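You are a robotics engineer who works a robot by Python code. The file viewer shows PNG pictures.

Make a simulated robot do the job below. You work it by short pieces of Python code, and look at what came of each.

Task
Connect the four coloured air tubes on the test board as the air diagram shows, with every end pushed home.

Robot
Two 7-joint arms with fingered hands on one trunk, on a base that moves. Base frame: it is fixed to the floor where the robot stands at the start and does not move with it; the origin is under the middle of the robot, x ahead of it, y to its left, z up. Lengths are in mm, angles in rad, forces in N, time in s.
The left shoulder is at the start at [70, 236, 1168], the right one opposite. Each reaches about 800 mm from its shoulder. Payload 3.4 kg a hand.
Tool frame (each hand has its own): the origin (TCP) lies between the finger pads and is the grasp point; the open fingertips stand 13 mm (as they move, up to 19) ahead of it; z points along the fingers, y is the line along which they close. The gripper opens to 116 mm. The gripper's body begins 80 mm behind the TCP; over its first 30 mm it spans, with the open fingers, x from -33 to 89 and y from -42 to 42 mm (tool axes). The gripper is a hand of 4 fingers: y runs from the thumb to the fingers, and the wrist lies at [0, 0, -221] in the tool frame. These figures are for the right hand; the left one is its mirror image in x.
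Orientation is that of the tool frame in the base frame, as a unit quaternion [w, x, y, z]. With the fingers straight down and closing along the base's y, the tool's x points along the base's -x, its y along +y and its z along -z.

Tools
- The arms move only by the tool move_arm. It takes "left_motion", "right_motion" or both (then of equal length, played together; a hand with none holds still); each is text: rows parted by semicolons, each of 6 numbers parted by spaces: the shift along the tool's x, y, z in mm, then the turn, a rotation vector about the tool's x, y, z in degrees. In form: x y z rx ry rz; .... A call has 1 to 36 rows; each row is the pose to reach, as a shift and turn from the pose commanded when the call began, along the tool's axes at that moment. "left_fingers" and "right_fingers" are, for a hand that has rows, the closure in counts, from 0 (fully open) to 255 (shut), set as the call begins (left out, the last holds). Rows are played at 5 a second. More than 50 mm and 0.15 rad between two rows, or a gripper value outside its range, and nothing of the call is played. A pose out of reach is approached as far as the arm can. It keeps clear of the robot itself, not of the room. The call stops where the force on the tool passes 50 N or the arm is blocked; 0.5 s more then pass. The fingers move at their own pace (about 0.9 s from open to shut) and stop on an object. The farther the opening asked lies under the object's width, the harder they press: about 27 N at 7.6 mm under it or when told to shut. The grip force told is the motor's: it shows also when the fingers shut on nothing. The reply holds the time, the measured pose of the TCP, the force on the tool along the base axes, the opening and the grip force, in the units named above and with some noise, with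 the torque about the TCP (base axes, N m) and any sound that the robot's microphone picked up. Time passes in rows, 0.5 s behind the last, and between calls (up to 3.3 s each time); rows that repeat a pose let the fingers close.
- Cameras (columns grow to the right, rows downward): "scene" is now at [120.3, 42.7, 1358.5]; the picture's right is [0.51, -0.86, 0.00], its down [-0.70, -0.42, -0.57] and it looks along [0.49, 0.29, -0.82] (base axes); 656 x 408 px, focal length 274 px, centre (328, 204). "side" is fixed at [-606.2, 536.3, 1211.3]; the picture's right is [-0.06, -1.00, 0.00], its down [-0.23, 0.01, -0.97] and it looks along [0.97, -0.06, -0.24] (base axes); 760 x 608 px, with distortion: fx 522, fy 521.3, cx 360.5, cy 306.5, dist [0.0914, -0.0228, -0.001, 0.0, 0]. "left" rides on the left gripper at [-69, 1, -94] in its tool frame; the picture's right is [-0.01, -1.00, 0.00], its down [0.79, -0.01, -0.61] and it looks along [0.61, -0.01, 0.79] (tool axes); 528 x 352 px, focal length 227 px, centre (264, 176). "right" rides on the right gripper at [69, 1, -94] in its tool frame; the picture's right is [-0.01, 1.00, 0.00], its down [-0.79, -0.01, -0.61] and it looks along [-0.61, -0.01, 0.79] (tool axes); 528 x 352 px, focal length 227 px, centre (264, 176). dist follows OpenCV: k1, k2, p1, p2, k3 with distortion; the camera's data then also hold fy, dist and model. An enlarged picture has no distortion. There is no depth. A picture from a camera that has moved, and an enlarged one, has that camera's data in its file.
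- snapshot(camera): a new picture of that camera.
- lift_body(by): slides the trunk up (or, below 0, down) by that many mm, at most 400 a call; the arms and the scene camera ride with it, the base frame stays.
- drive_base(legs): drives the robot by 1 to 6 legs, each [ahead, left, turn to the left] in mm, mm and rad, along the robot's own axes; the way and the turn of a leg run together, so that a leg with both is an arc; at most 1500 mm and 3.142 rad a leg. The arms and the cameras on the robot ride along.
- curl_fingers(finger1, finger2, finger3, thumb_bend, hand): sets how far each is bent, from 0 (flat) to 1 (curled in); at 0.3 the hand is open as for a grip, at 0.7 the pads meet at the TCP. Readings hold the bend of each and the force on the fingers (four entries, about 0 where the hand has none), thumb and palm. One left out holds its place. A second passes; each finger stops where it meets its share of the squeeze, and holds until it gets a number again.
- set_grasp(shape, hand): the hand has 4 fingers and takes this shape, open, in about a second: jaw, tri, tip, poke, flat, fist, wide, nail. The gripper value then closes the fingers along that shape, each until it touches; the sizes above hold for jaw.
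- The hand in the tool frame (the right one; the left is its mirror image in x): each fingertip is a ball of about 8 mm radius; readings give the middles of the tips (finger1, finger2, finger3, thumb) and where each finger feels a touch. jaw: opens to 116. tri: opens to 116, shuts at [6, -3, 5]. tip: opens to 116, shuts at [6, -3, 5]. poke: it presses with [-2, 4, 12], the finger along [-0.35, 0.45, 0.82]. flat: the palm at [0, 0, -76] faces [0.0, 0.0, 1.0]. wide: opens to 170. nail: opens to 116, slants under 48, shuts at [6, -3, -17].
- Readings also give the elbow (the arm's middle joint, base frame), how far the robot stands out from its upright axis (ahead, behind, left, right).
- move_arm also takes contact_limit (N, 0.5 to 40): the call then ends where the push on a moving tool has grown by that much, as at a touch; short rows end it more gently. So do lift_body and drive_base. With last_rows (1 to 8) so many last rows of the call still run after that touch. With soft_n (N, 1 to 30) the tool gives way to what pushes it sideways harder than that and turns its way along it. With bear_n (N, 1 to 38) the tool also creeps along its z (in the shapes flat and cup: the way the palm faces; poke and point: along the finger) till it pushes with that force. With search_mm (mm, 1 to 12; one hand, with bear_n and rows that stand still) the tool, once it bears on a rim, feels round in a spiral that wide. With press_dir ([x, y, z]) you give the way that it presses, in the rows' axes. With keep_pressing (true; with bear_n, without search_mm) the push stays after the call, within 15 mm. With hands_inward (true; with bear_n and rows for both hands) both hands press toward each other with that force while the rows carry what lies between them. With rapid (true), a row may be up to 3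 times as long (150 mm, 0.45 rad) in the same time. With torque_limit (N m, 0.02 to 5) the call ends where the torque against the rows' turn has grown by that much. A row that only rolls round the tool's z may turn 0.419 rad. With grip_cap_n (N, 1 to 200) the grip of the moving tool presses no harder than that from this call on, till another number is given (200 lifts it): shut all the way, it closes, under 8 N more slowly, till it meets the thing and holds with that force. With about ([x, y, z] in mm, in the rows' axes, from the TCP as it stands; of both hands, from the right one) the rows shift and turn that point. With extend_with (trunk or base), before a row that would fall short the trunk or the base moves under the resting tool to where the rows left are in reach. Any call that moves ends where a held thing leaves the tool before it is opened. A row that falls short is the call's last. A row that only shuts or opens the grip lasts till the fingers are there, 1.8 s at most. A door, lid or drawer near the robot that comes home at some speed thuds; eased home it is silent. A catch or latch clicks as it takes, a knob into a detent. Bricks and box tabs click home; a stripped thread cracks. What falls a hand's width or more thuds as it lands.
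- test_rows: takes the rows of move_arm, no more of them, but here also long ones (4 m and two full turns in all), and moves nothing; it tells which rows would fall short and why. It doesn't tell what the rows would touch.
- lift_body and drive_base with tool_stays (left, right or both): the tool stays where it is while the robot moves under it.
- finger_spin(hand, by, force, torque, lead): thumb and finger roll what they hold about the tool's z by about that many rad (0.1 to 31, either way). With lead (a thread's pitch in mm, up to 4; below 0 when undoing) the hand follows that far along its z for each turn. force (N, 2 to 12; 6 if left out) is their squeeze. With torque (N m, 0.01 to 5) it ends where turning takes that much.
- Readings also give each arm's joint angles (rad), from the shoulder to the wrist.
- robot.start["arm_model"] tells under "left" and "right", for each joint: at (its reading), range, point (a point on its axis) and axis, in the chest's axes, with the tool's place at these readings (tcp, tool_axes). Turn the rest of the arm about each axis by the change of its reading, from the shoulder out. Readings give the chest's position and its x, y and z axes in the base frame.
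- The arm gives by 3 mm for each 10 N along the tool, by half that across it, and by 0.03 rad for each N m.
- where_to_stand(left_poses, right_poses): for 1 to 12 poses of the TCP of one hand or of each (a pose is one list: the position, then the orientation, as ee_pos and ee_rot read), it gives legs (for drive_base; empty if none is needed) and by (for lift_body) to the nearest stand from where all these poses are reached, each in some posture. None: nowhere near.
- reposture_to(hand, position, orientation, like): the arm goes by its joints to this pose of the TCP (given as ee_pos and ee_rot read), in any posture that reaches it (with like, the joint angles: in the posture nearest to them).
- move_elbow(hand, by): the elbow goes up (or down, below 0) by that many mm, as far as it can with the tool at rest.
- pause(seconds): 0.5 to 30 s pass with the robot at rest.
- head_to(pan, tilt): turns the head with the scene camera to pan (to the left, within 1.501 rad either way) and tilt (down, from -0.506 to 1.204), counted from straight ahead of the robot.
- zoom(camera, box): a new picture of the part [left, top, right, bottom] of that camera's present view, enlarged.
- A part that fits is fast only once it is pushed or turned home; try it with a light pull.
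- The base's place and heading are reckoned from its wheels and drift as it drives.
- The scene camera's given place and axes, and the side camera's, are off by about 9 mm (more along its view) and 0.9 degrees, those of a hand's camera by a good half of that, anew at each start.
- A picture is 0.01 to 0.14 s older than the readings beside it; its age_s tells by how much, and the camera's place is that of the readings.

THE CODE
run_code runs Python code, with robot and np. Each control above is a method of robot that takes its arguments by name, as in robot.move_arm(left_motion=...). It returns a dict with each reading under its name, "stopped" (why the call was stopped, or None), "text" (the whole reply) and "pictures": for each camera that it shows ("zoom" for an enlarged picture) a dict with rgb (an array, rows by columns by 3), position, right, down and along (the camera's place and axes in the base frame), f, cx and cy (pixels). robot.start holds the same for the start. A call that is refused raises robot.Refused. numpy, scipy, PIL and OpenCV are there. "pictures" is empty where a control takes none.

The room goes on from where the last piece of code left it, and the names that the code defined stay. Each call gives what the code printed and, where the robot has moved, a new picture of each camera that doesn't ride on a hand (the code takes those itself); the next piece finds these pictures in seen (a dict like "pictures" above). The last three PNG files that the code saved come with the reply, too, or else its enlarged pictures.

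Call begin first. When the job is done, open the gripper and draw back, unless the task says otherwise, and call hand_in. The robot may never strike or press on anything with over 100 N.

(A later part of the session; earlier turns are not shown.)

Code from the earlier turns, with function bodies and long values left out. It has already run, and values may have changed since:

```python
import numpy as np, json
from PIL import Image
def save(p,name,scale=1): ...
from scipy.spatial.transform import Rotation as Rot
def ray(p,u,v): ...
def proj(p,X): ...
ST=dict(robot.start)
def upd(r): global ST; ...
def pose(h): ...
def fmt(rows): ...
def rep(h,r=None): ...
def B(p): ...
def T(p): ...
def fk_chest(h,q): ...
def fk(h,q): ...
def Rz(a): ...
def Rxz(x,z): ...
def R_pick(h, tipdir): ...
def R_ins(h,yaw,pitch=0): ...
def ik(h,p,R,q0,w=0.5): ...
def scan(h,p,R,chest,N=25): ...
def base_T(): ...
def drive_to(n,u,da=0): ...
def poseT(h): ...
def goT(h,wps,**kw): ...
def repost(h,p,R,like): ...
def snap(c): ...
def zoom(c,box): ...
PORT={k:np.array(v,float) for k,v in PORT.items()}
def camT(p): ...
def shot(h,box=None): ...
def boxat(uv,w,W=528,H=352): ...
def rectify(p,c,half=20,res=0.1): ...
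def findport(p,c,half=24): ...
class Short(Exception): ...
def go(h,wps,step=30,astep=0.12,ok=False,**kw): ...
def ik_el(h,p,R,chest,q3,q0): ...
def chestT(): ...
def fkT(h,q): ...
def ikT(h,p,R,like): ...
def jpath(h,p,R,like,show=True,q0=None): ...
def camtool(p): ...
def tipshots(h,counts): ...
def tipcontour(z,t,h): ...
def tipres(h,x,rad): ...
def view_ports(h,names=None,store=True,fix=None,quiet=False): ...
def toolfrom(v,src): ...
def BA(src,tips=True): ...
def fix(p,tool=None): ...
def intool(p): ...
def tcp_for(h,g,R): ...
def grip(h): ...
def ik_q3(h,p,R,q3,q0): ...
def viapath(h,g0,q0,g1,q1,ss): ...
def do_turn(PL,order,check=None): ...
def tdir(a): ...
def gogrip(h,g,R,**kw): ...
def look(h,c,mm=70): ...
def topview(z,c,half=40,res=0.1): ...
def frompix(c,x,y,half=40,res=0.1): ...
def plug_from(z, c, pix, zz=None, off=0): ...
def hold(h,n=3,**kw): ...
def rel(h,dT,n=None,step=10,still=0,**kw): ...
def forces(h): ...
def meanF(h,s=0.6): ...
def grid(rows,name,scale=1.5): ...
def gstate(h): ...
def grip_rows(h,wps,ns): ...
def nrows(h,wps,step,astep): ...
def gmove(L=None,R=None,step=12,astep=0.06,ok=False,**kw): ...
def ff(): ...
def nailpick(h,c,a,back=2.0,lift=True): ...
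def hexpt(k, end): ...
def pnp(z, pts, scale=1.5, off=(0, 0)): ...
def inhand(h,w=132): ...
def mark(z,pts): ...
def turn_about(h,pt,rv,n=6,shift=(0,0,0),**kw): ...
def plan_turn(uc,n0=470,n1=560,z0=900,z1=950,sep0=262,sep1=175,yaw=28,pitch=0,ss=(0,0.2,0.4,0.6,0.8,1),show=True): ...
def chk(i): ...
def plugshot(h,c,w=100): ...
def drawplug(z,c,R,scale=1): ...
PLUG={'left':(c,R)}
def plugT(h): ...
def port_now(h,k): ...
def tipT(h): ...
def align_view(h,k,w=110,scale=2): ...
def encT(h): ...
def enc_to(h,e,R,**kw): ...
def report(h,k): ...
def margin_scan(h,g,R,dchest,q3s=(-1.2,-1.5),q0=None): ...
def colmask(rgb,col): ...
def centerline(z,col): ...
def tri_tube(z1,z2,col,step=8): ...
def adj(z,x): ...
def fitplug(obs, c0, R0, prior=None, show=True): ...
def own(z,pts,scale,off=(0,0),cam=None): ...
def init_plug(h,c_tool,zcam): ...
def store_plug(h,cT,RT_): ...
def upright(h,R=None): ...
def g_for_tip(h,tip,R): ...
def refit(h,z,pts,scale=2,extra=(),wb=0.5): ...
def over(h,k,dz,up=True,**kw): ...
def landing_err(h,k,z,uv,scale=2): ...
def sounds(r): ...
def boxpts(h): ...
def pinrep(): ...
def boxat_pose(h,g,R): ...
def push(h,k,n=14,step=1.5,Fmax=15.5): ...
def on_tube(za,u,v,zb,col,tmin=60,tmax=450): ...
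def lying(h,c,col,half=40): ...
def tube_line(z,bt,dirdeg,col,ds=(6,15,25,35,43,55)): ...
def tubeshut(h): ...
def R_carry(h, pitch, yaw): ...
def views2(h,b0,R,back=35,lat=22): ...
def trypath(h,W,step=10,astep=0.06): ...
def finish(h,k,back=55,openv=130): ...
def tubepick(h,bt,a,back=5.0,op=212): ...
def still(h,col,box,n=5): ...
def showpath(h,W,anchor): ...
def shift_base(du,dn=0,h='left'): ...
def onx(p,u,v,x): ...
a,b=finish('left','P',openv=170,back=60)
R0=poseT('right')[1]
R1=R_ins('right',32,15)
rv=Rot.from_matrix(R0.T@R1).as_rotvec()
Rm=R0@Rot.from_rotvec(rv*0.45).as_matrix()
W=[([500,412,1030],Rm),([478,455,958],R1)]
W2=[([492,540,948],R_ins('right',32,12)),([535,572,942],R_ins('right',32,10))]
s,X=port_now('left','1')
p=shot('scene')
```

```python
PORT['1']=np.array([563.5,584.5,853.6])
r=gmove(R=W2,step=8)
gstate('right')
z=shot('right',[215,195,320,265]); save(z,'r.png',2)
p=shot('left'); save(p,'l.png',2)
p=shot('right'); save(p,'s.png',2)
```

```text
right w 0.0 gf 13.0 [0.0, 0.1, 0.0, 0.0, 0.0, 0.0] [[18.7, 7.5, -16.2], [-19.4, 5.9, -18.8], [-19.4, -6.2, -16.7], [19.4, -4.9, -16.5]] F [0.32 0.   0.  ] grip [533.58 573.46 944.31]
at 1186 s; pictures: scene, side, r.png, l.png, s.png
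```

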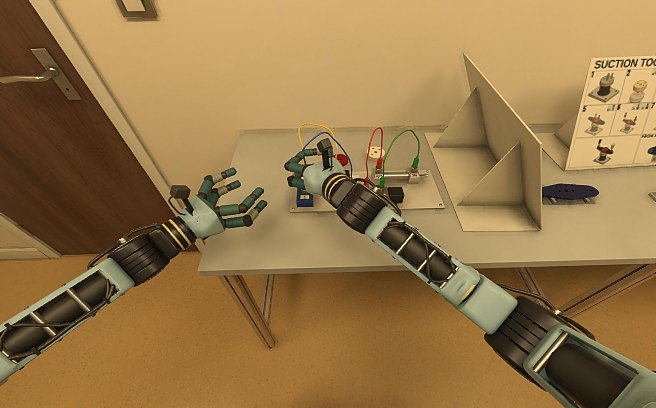

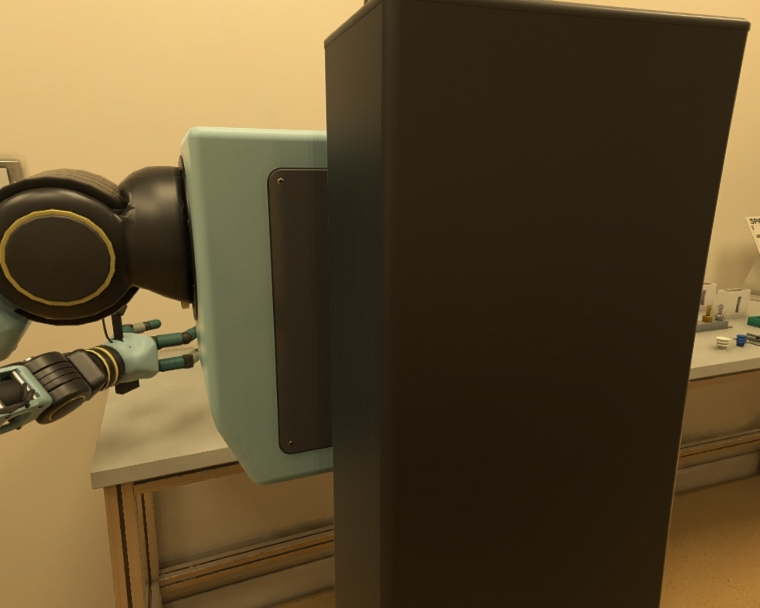

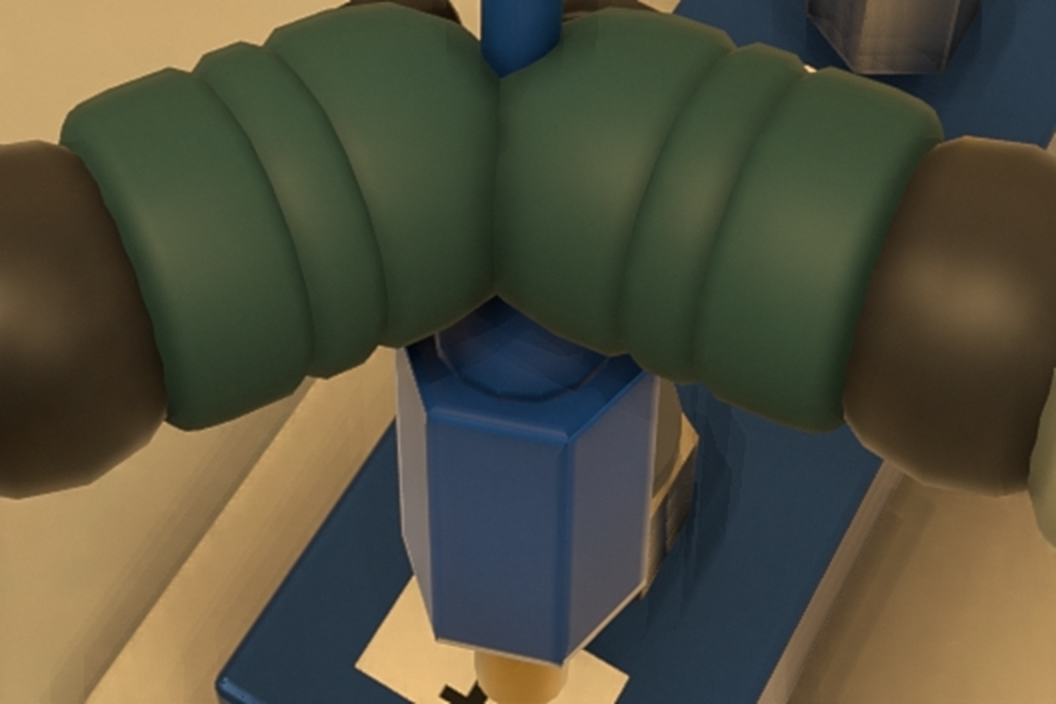

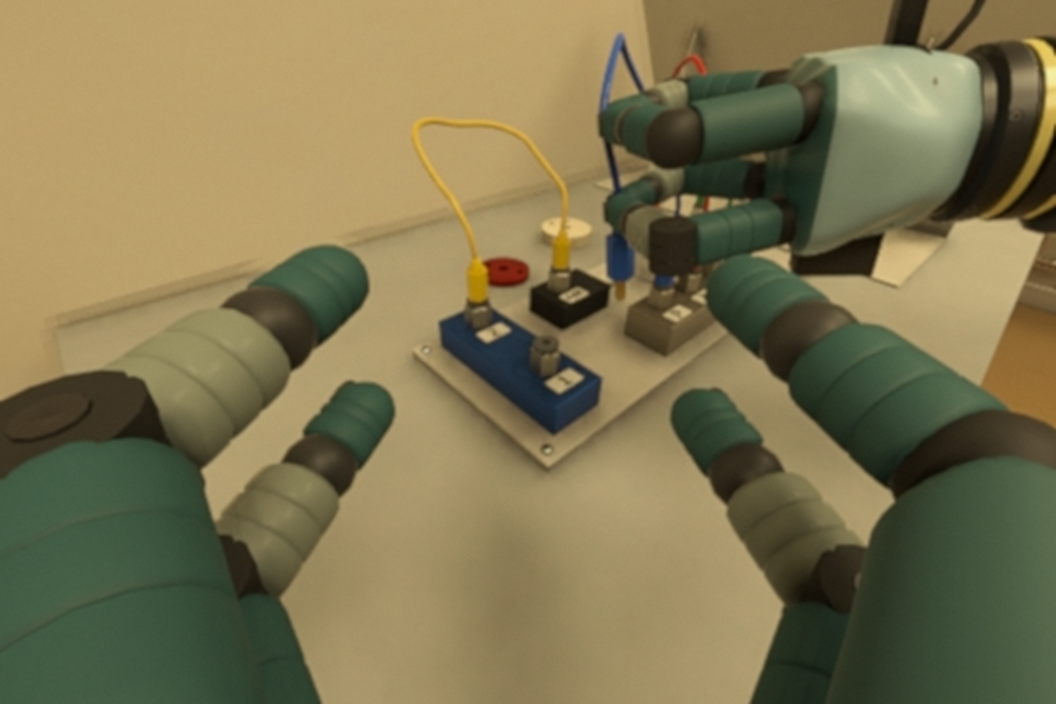

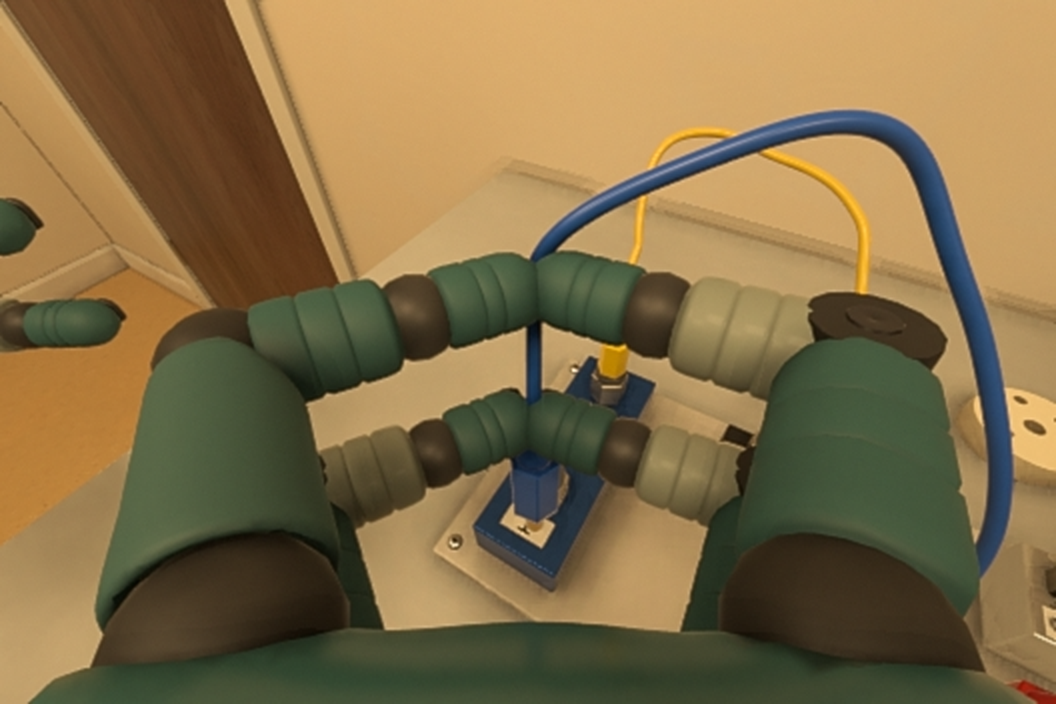

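```python
zl=look('left',grip('right')+[0,0,-48],45); save(zl,'l.png',2)
```

```text
at 1190 s; pictures: l.png
```

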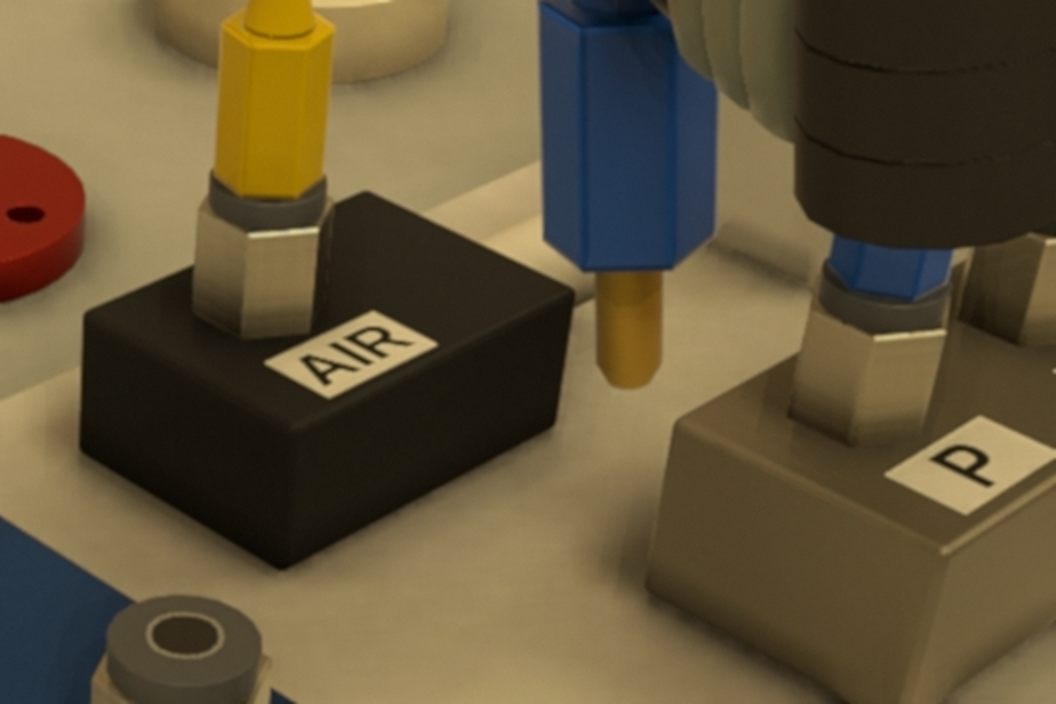

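```python
Rq=PLUG['right'][1]
PLUG['right']=(np.array([-25,-1,-12.5])+19*Rq[:,2],Rq)
pts=[(0,-1,657,372),(1,-1,569,443),(2,-1,428,415),(3,-1,397,345),(0,1,646,588),(1,1,562,665),(2,1,436,640),(3,1,403,540)]
refit('right',z,pts,wb=1.0)
cT,RT_=plugT('right'); print(tipT('right'))
Image.fromarray(drawplug(fix(z),cT,RT_,2)).save('r.png')
Image.fromarray(drawplug(zl,cT,RT_,2)).save('l.png')
Rr=upright('right'); print(Rr, g_for_tip('right',PORT['1']+[0,0,15],Rr))
```

```text
fit centre [530.72 571.05 914.23] axis [-0.13 -0.07 -0.99] res 11.4
in tool [-49.26   0.68 -11.29] [-1.   -0.01  0.03] boot top [-30.27   0.78 -11.89]
(array([527.35, 569.25, 888.51]), array([-0.13, -0.07, -0.99]))
[[ 0.02  0.53  0.85]
 [ 0.02 -0.85  0.53]
 [ 1.    0.01 -0.03]] [562.42 584.81 924.9 ]
at 1190 s; pictures: r.png, l.png
```

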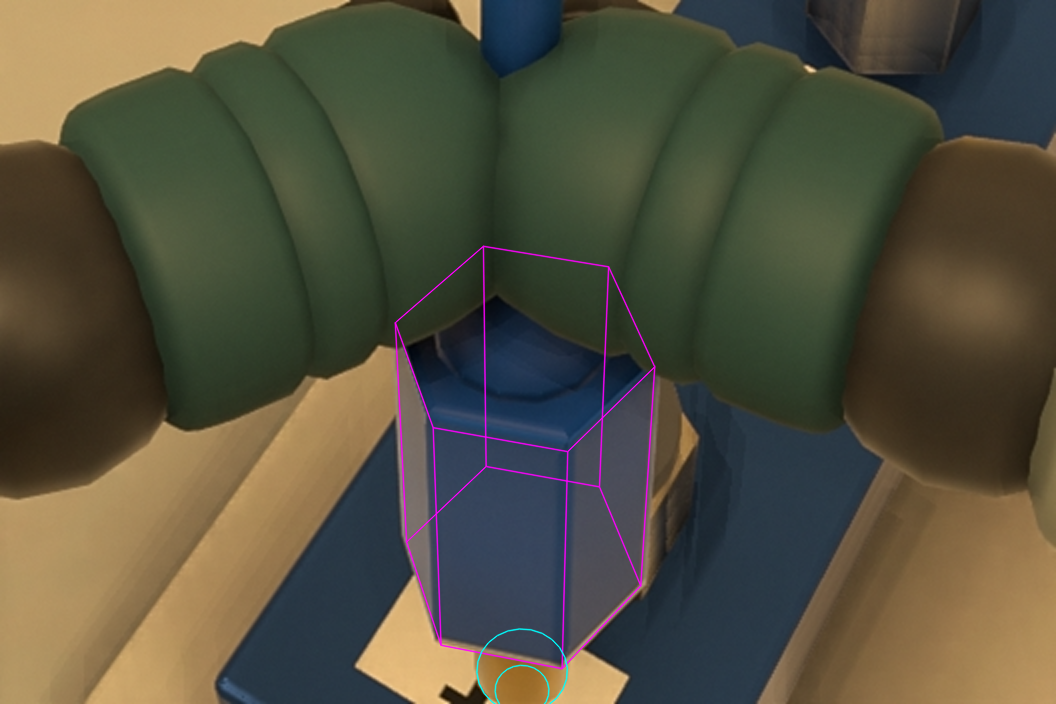

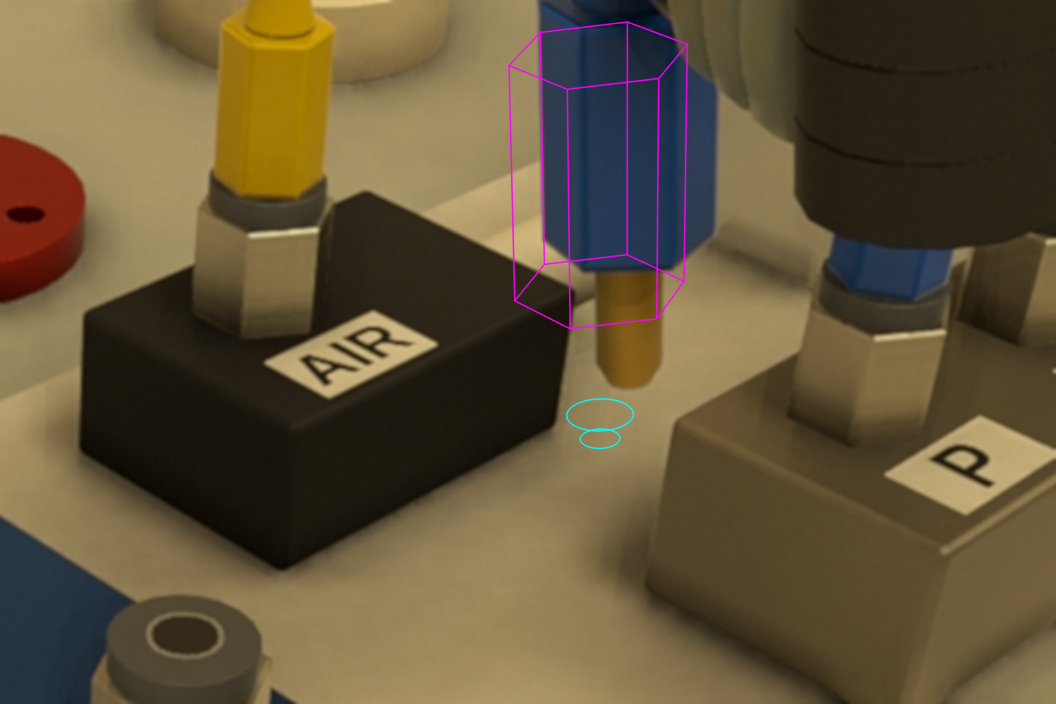

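```python
for k in range(6): print(k,(proj(zl,cT+RT_@hexpt(k,1))*2).round(), (proj(zl,cT+RT_@hexpt(k,-1))*2).round())
PLUG['right']=(np.array([-25,-1,-12.5])+19*PLUG['right'][1][:,2],PLUG['right'][1])
pts=[(0,-1,657,368),(1,-1,569,441),(2,-1,428,413),(0,1,646,588),(1,1,562,665),(2,1,436,640),(3,1,403,540)]
refit('right',z,pts,wb=1.0)
cT,RT_=plugT('right'); print(tipT('right'))
Image.fromarray(drawplug(fix(z),cT,RT_,2)).save('r.png')
Image.fromarray(drawplug(zl,cT,RT_,2)).save('l.png')
Rr=upright('right'); print(Rr, g_for_tip('right',PORT['1']+[0,0,15],Rr))
```

```text
0 [627. 254.] [627.  22.]
1 [684. 281.] [687.  44.]
2 [656. 318.] [658.  78.]
3 [570. 328.] [567.  89.]
4 [514. 300.] [508.  65.]
5 [544. 264.] [540.  32.]
fit centre [529.8  570.34 917.28] axis [-0.14 -0.07 -0.99] res 3.8
in tool [-46.47   0.77 -12.98] [-1.   -0.01  0.02] boot top [-27.47   0.91 -13.4 ]
(array([526.19, 568.48, 891.6 ]), array([-0.14, -0.07, -0.99]))
[[ 0.01  0.53  0.85]
 [ 0.02 -0.85  0.53]
 [ 1.    0.01 -0.02]] [563.48 585.64 922.05]
at 1190 s; pictures: r.png, l.png
```

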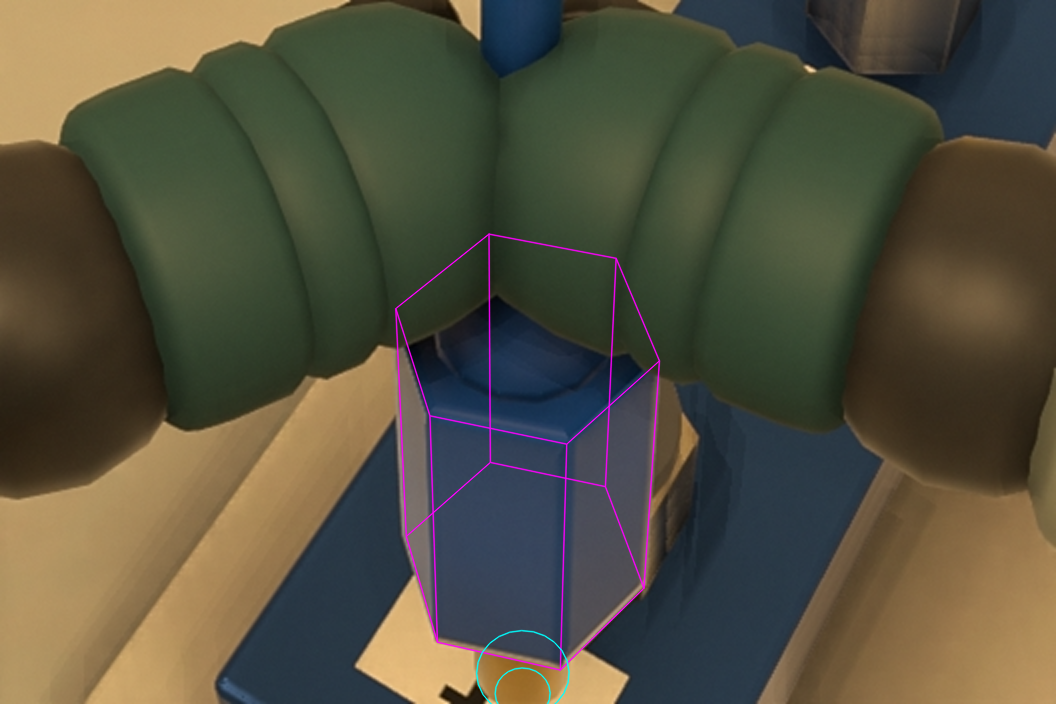

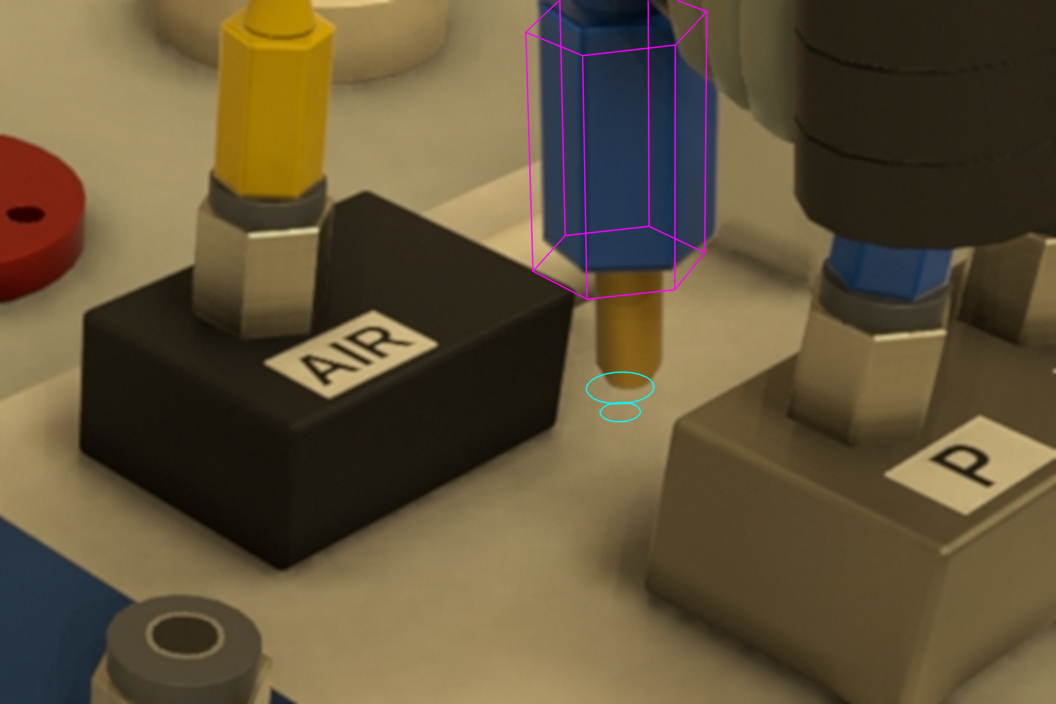

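```python
r=gmove(R=[(g_for_tip('right',PORT['1']+[0,0,15],Rr),Rr)],step=6)
z,im=align_view('right','1'); Image.fromarray(im).save('r.png')
zl=look('left',PORT['1']+[0,0,22],50); save(zl,'l.png',2)
print(tipT('right'), ST['right_joint angles'])
```

```text
(array([564.6 , 584.04, 867.04]), array([ 0.01,  0.  , -1.  ])) [0.482, 0.045, -0.707, 1.36, -0.363, -0.192, 2.257]
at 1196 s; pictures: scene, side, r.png, l.png
```

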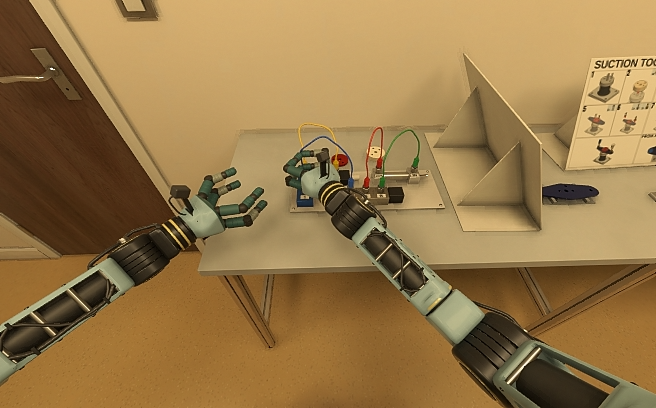

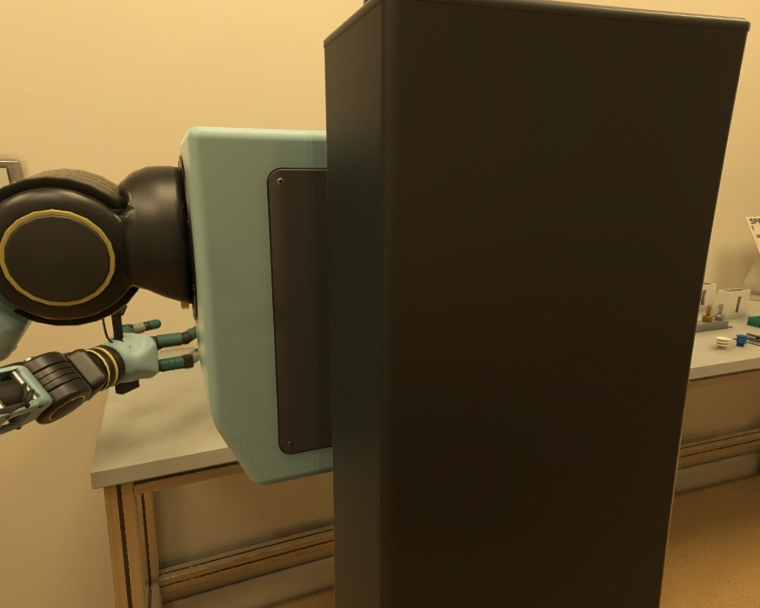

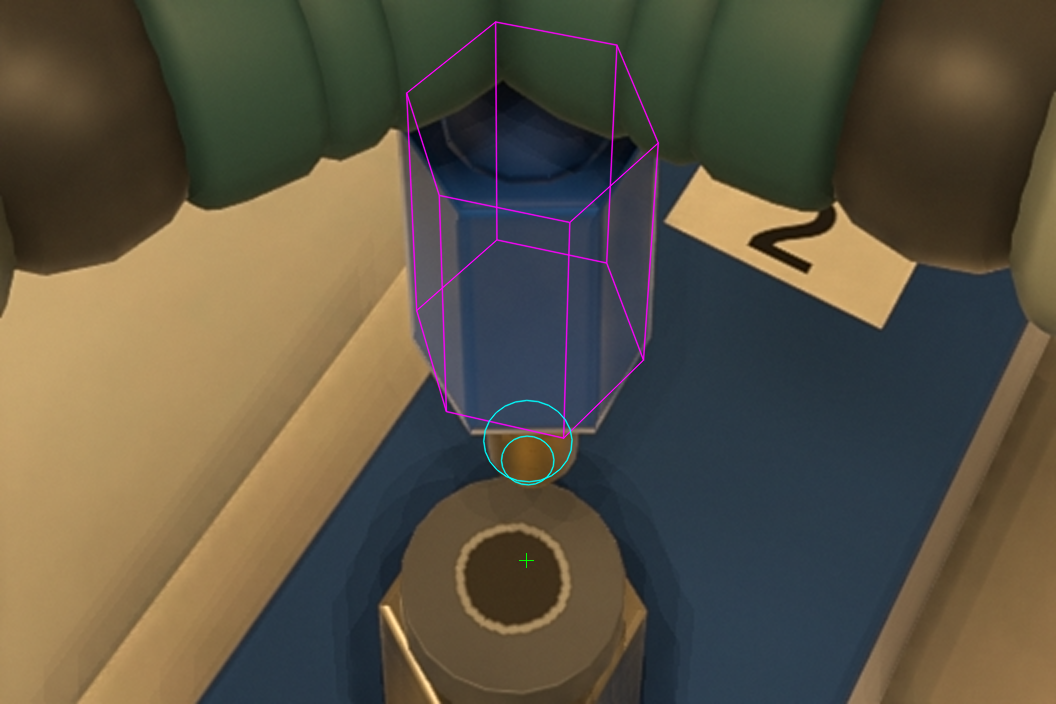

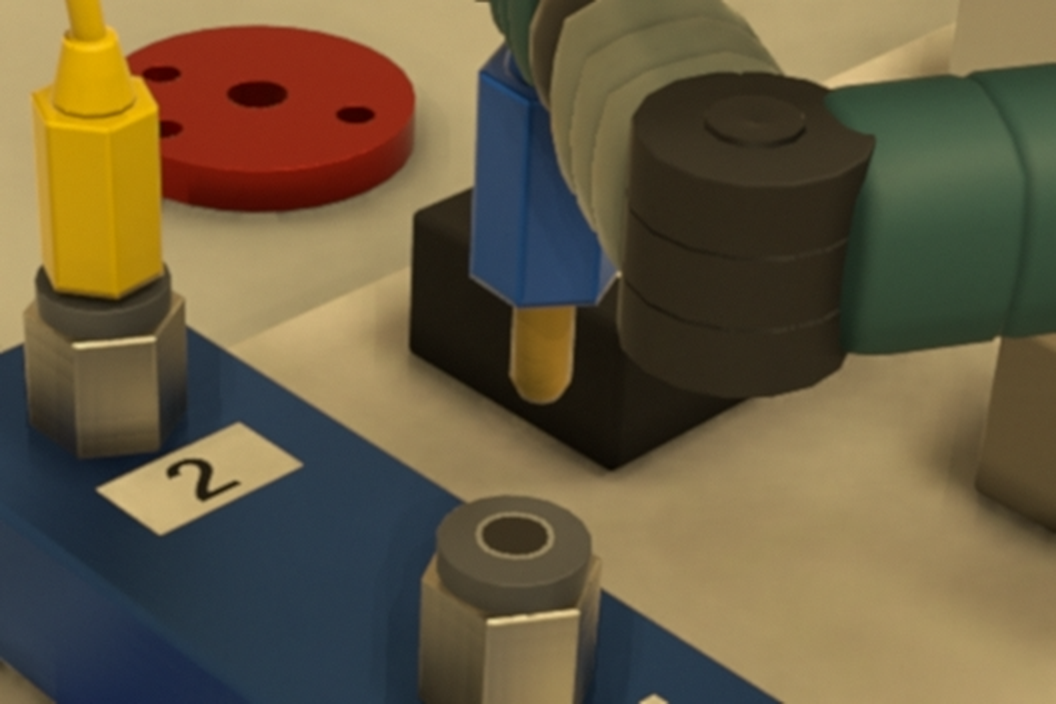

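```python
pts=[(1,-1,600,209),(2,-1,459,209),(0,1,652,337),(1,1,596,432),(2,1,472,433),(3,1,414,338)]
refit('right',z,pts,wb=1.0)
def tri2(a,ua,b,ub):
    o1,d1=ray(a,ua[0]/2,ua[1]/2); o2,d2=ray(b,ub[0]/2,ub[1]/2)
    d1=d1/np.linalg.norm(d1); d2=d2/np.linalg.norm(d2)
    s=np.linalg.lstsq(np.c_[d1,-d2],o2-o1,rcond=None)[0]
    A=o1+s[0]*d1;B=o2+s[1]*d2
    return A,B
zf=fix(z)
tip,ax=tipT('right'); ut=proj(zf,tip)*2; print('tip fit',tip,ax,ut)
Ht=tri2(zf,(514,578),zl,(515,535)); Tt=tri2(zf,ut,zl,(541,394))
print('hole',Ht,'tip',Tt,'diff',Ht[0]-Tt[0],Ht[1]-Tt[1])
```

```text
fit centre [563.61 583.35 894.34] axis [ 0.01 -0.02 -1.  ] res 1.3
in tool [-45.18   0.86 -14.  ] [-1.    0.01  0.01] boot top [-26.18   0.69 -14.2 ]
tip fit [563.75 582.89 868.35] [ 0.01 -0.02 -1.  ] [535.44 467.32]
hole (array([563.4 , 584.34, 852.76]), array([563.75, 584.48, 852.95])) tip (array([563.01, 582.45, 869.83]), array([563.19, 582.52, 869.94])) diff [  0.39   1.89 -17.07] [  0.56   1.95 -16.99]
at 1196 s; pictures: none, as the robot has not moved
```

```python
c,Rp=PLUG['right']; t,Rt=poseT('right'); PLUG['right']=(c+Rt.T@(Tt[0]-tip),Rp)
PORT['1']=Ht[0].copy()
r=rel('right',[0.45,1.9,-11],n=6,still=2)
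z,im=align_view('right','1'); Image.fromarray(im).save('r.png')
zl=look('left',PORT['1']+[0,0,15],45); save(zl,'l.png',2)
print(tipT('right'),PORT['1'])
```

```text
(array([561.37, 583.14, 858.9 ]), array([ 0.  , -0.02, -1.  ])) [563.4  584.34 852.76]
at 1201 s; pictures: scene, side, r.png, l.png
```

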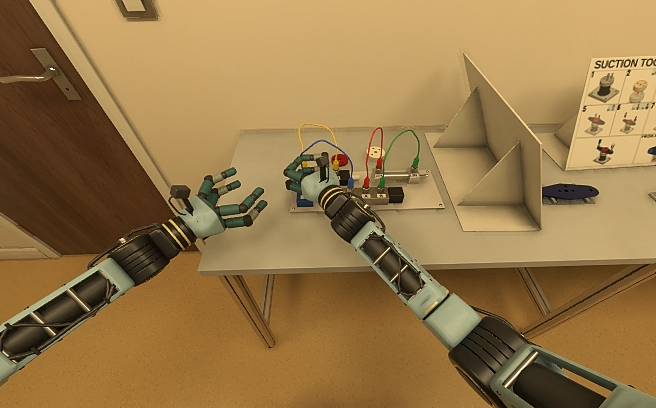

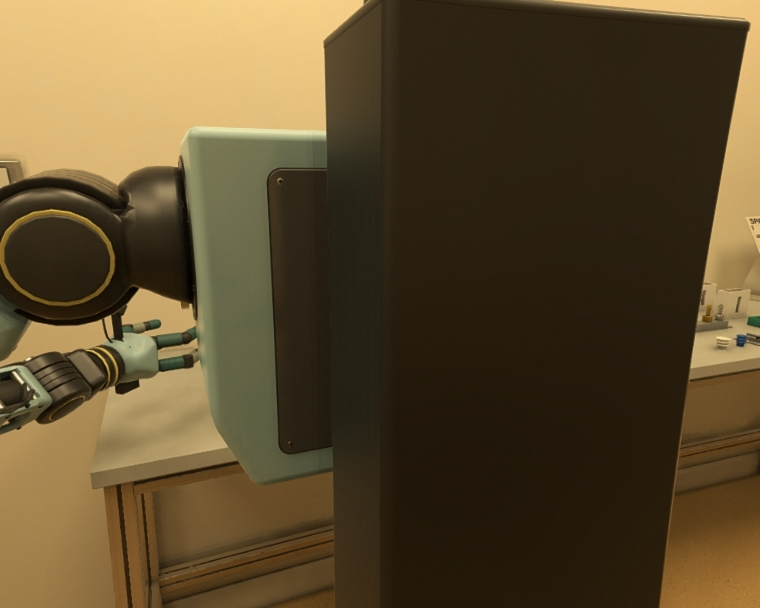

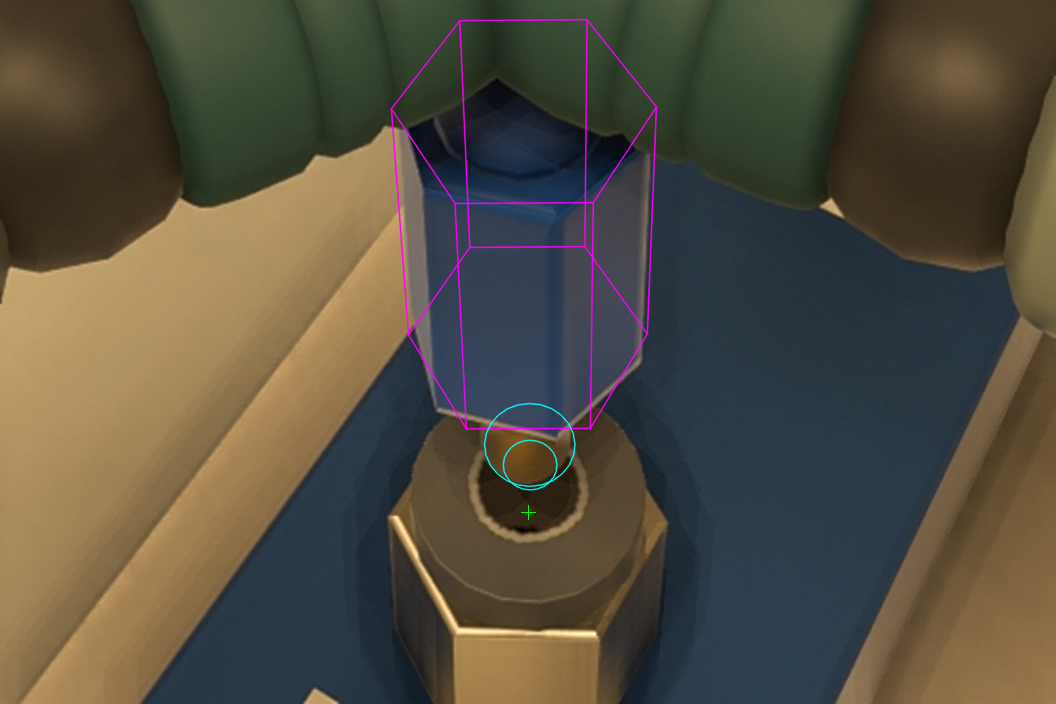

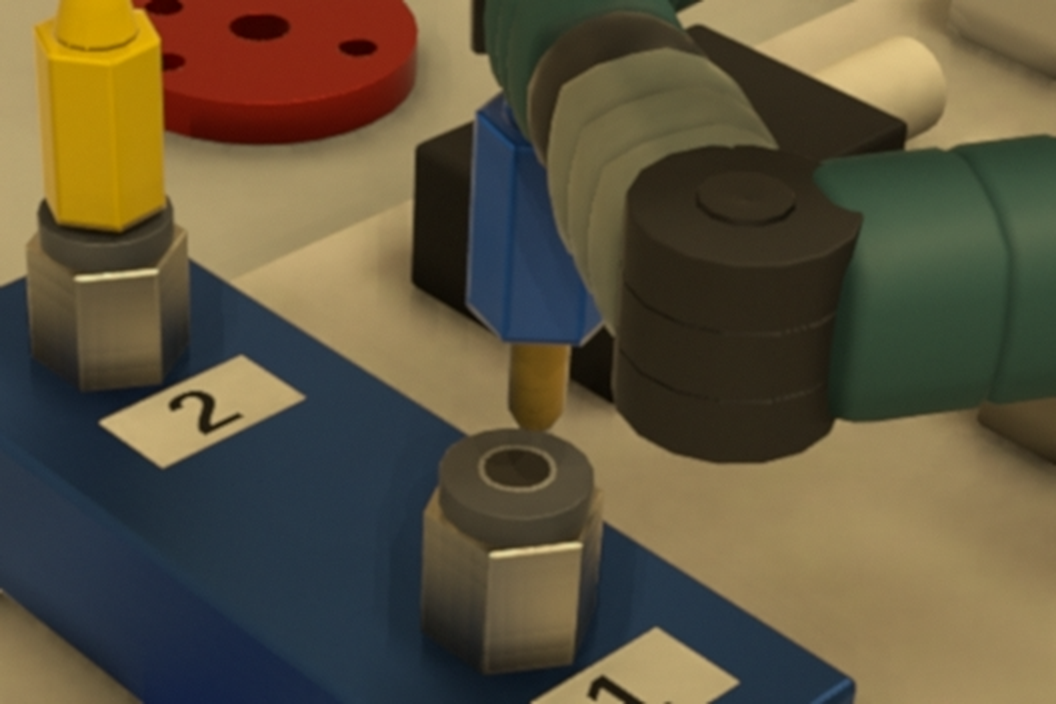

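```python
d=landing_err('right','1',z,(528,485))
zf=fix(z); Ht=tri2(zf,(528,485),zl,(517,467)); Tt=tri2(zf,(527,464),zl,(536,423)); print(Ht[0]-Tt[0],Ht[1]-Tt[1])
dd=(d+Ht[0]-Tt[0])/2
r=rel('right',[dd[0],dd[1],-1.5],n=3,still=2)
zl=look('left',PORT['1']+[0,0,15],45); save(zl,'l.png',2)
z,im=align_view('right','1'); Image.fromarray(im).save('r.png')
print(tipT('right'),PORT['1'])
```

```text
err [ 1.69  1.08 -6.14]
[ 1.68  0.87 -5.97] [ 1.54  0.81 -6.07]
(array([565.51, 584.09, 858.15]), array([ 0.01, -0.02, -1.  ])) [563.4  584.34 852.76]
at 1206 s; pictures: scene, side, l.png, r.png
```

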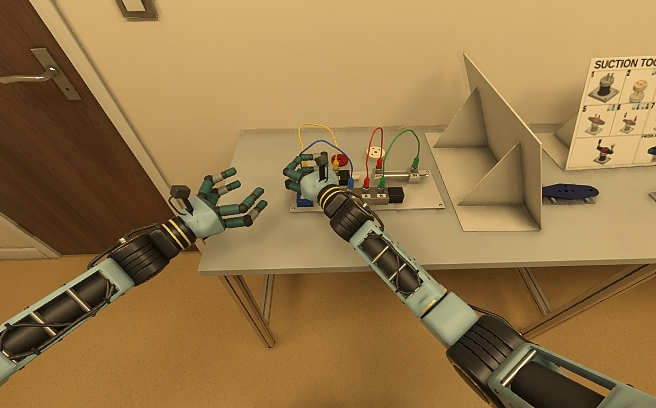

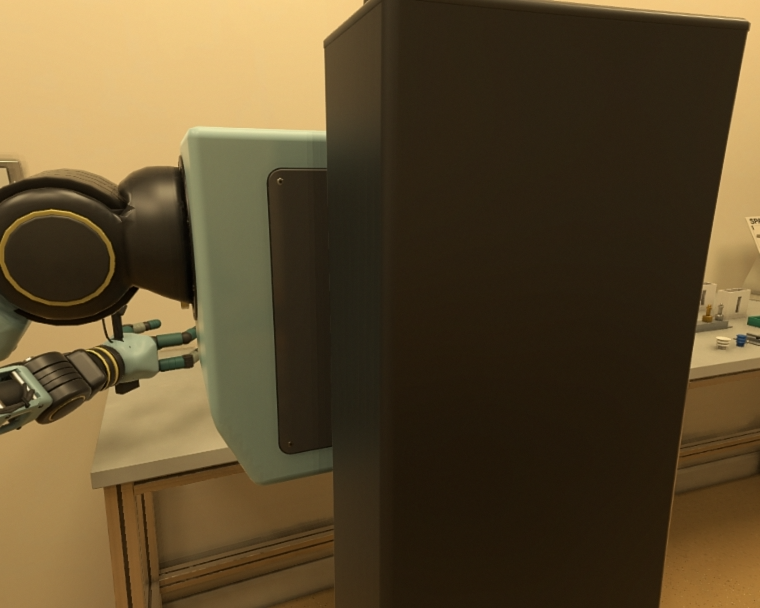

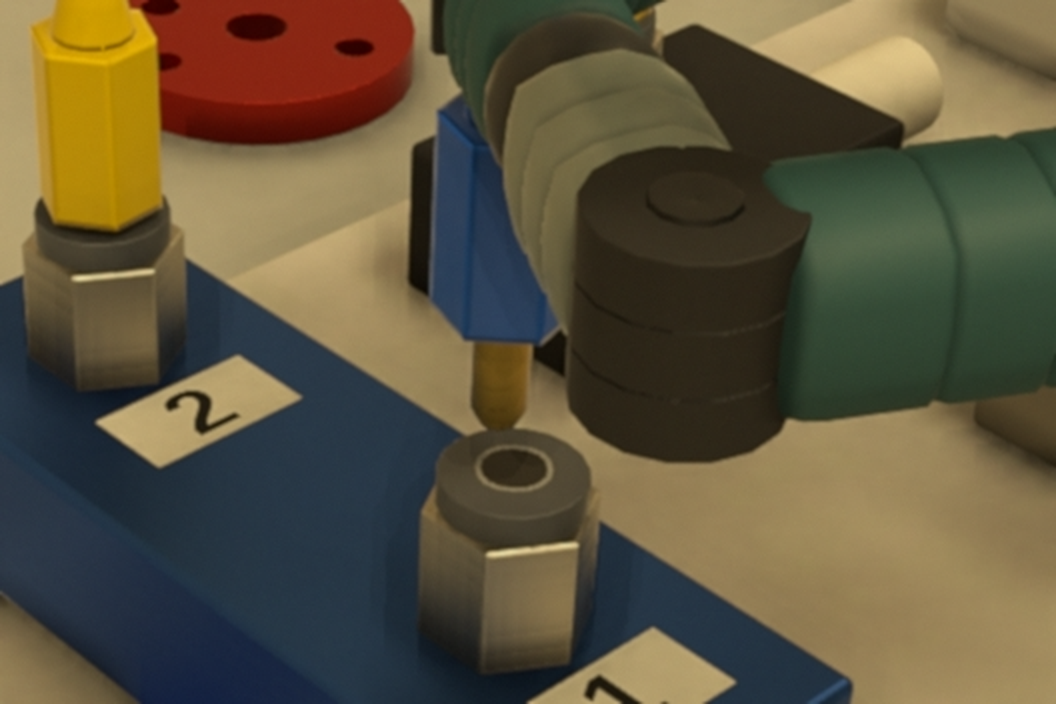

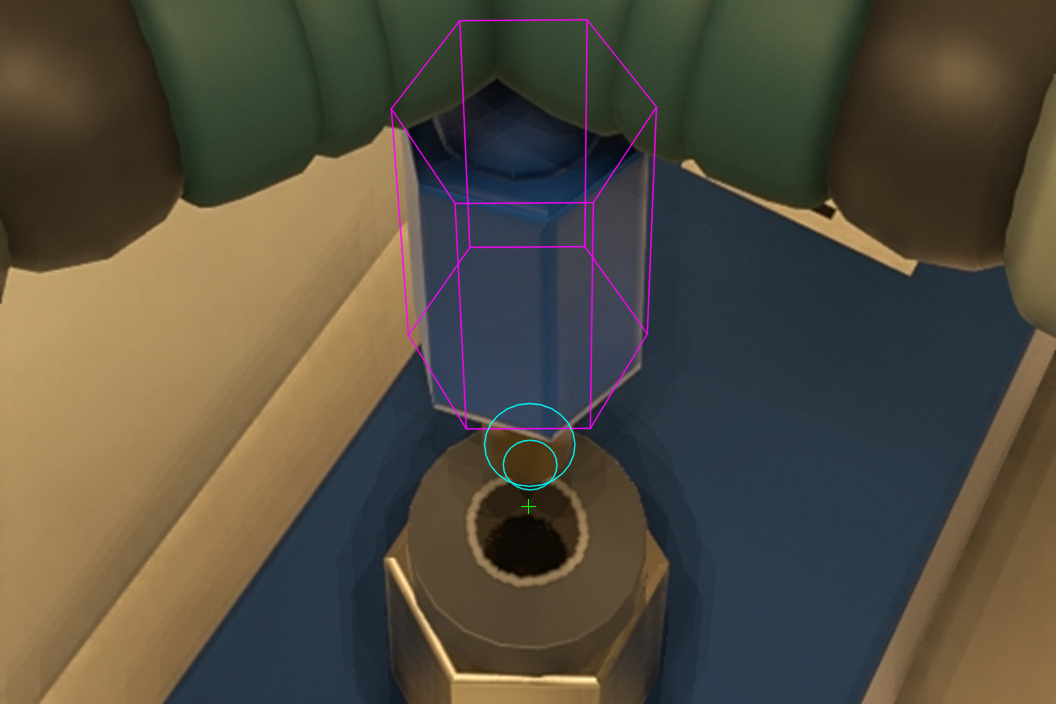

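```python
d=landing_err('right','1',z,(527,529))
r=rel('right',[0.45*d[0],0.45*d[1],-8],n=8,contact_limit=2.5); print(r['stopped'],forces('right'))
zl=look('left',PORT['1']+[0,0,15],45); save(zl,'l.png',2)
z,im=align_view('right','1'); Image.fromarray(im).save('r.png')
print(tipT('right'),PORT['1'])
```

```text
err [-1.43 -0.73 -5.39]
None [-1.05  0.34  0.3 ]
(array([564.14, 585.97, 850.83]), array([ 0.01, -0.02, -1.  ])) [563.4  584.34 852.76]
at 1212 s; pictures: scene, side, l.png, r.png
```

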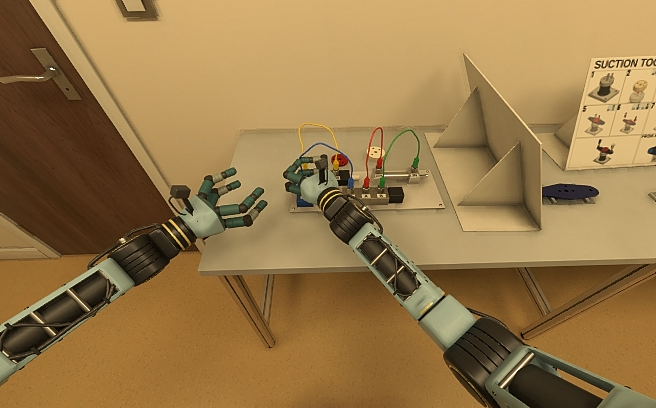

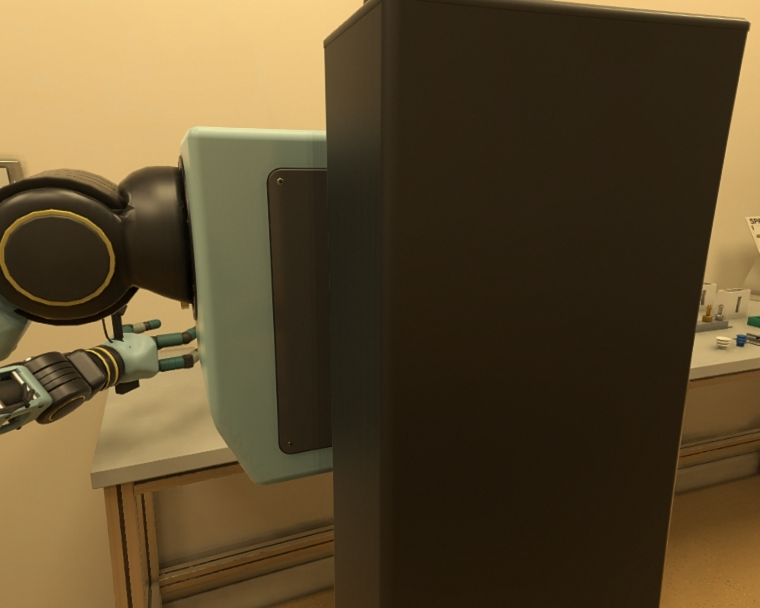

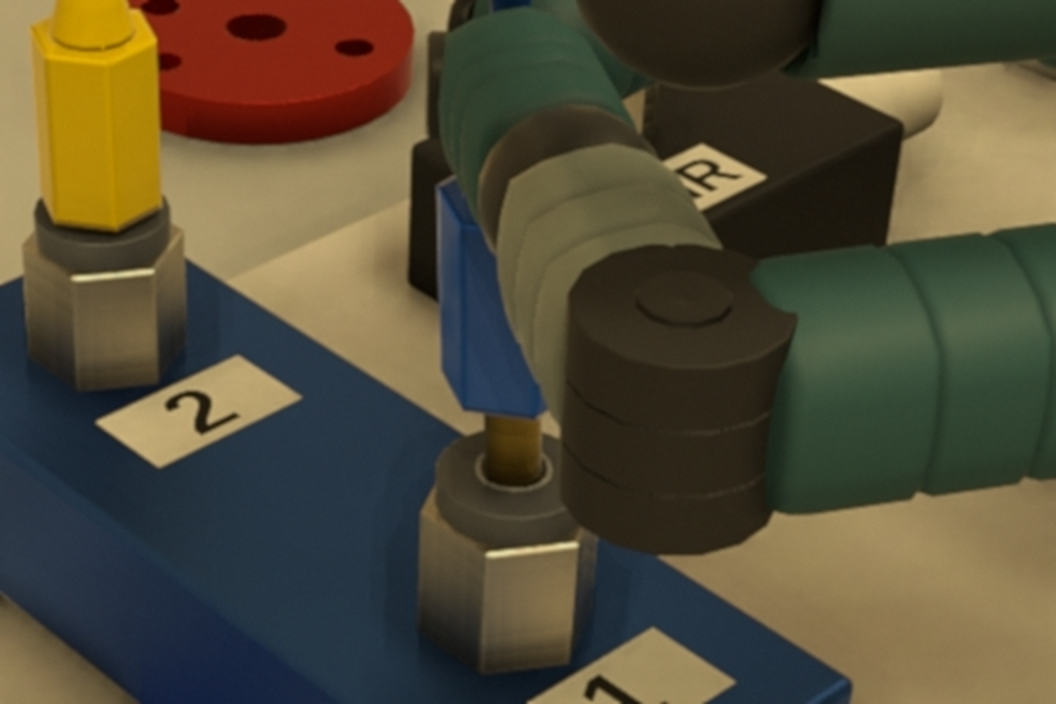

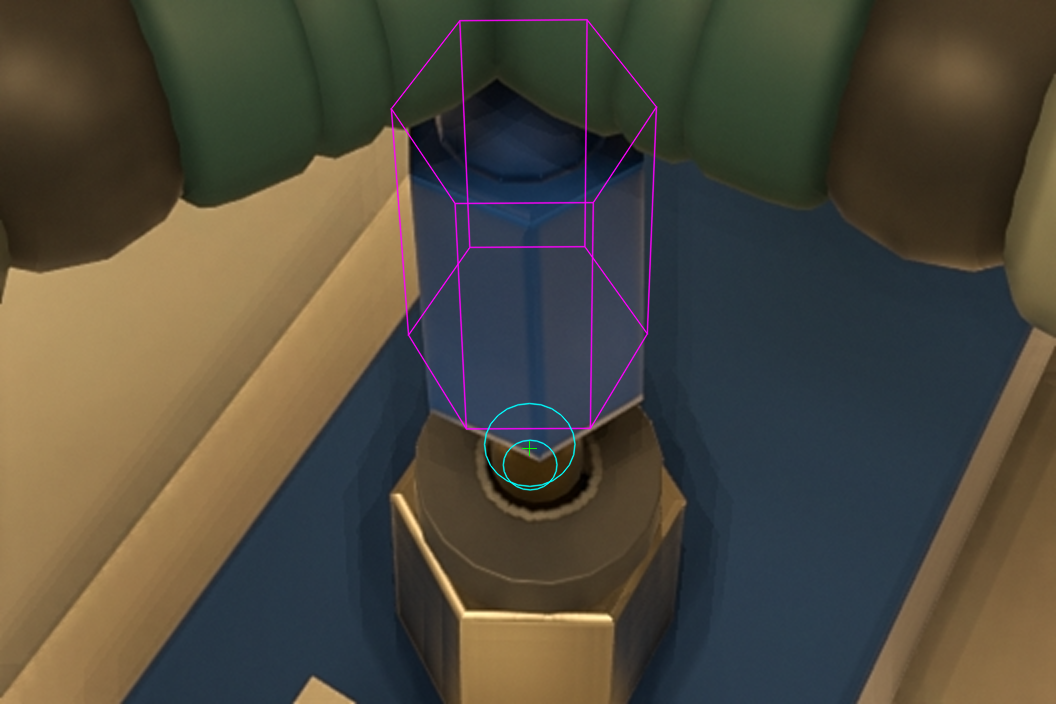

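```python
r=rel('right',[-0.6,-1.1,-1],n=2,still=1,contact_limit=5)
heard=push('right','1',n=18); print(heard)
zl=look('left',PORT['1']+[0,0,15],45); save(zl,'l.png',2)
z=look('right',PORT['1']+[0,0,10],45); save(z,'r.png',2)
```

```text
0 None [ 1.5  2.8 45.4] F [0.13 0.07 2.82] None
1 None [ 1.1  3.1 44.9] F [-0.07 -0.09  4.14] None
2 None [ 1.5  3.8 44.4] F [0.13 0.42 4.05] None
3 None [ 1.5  3.4 42.3] F [-0.23 -0.16  4.31] None
4 None [ 1.3  4.  41.1] F [ 0.19 -0.76  6.99] None
5 None [ 0.5  2.8 40.5] F [0.17 0.01 8.63] None
6 None [ 0.4  3.  40.2] F [-0.07 -0.79  9.83] None
7 None [ 1.5  4.7 40.1] F [ 0.28 -0.72 12.42] None
8 None [ 1.9  2.9 35.1] F [-0.24 -0.9  12.18] snap
9 None [ 1.5  2.4 35.8] F [0.15 0.31 9.34] None
10 None [ 1.1  2.5 35.6] F [ 1.06 -0.59 11.88] None
11 None [ 1.1  3.6 35.9] F [ 1.37 -1.33 14.44] None
12 None [ 1.1  3.6 35.7] F [ 1.75 -1.54 17.01] None
snap
at 1226 s; pictures: scene, side, l.png, r.png
```

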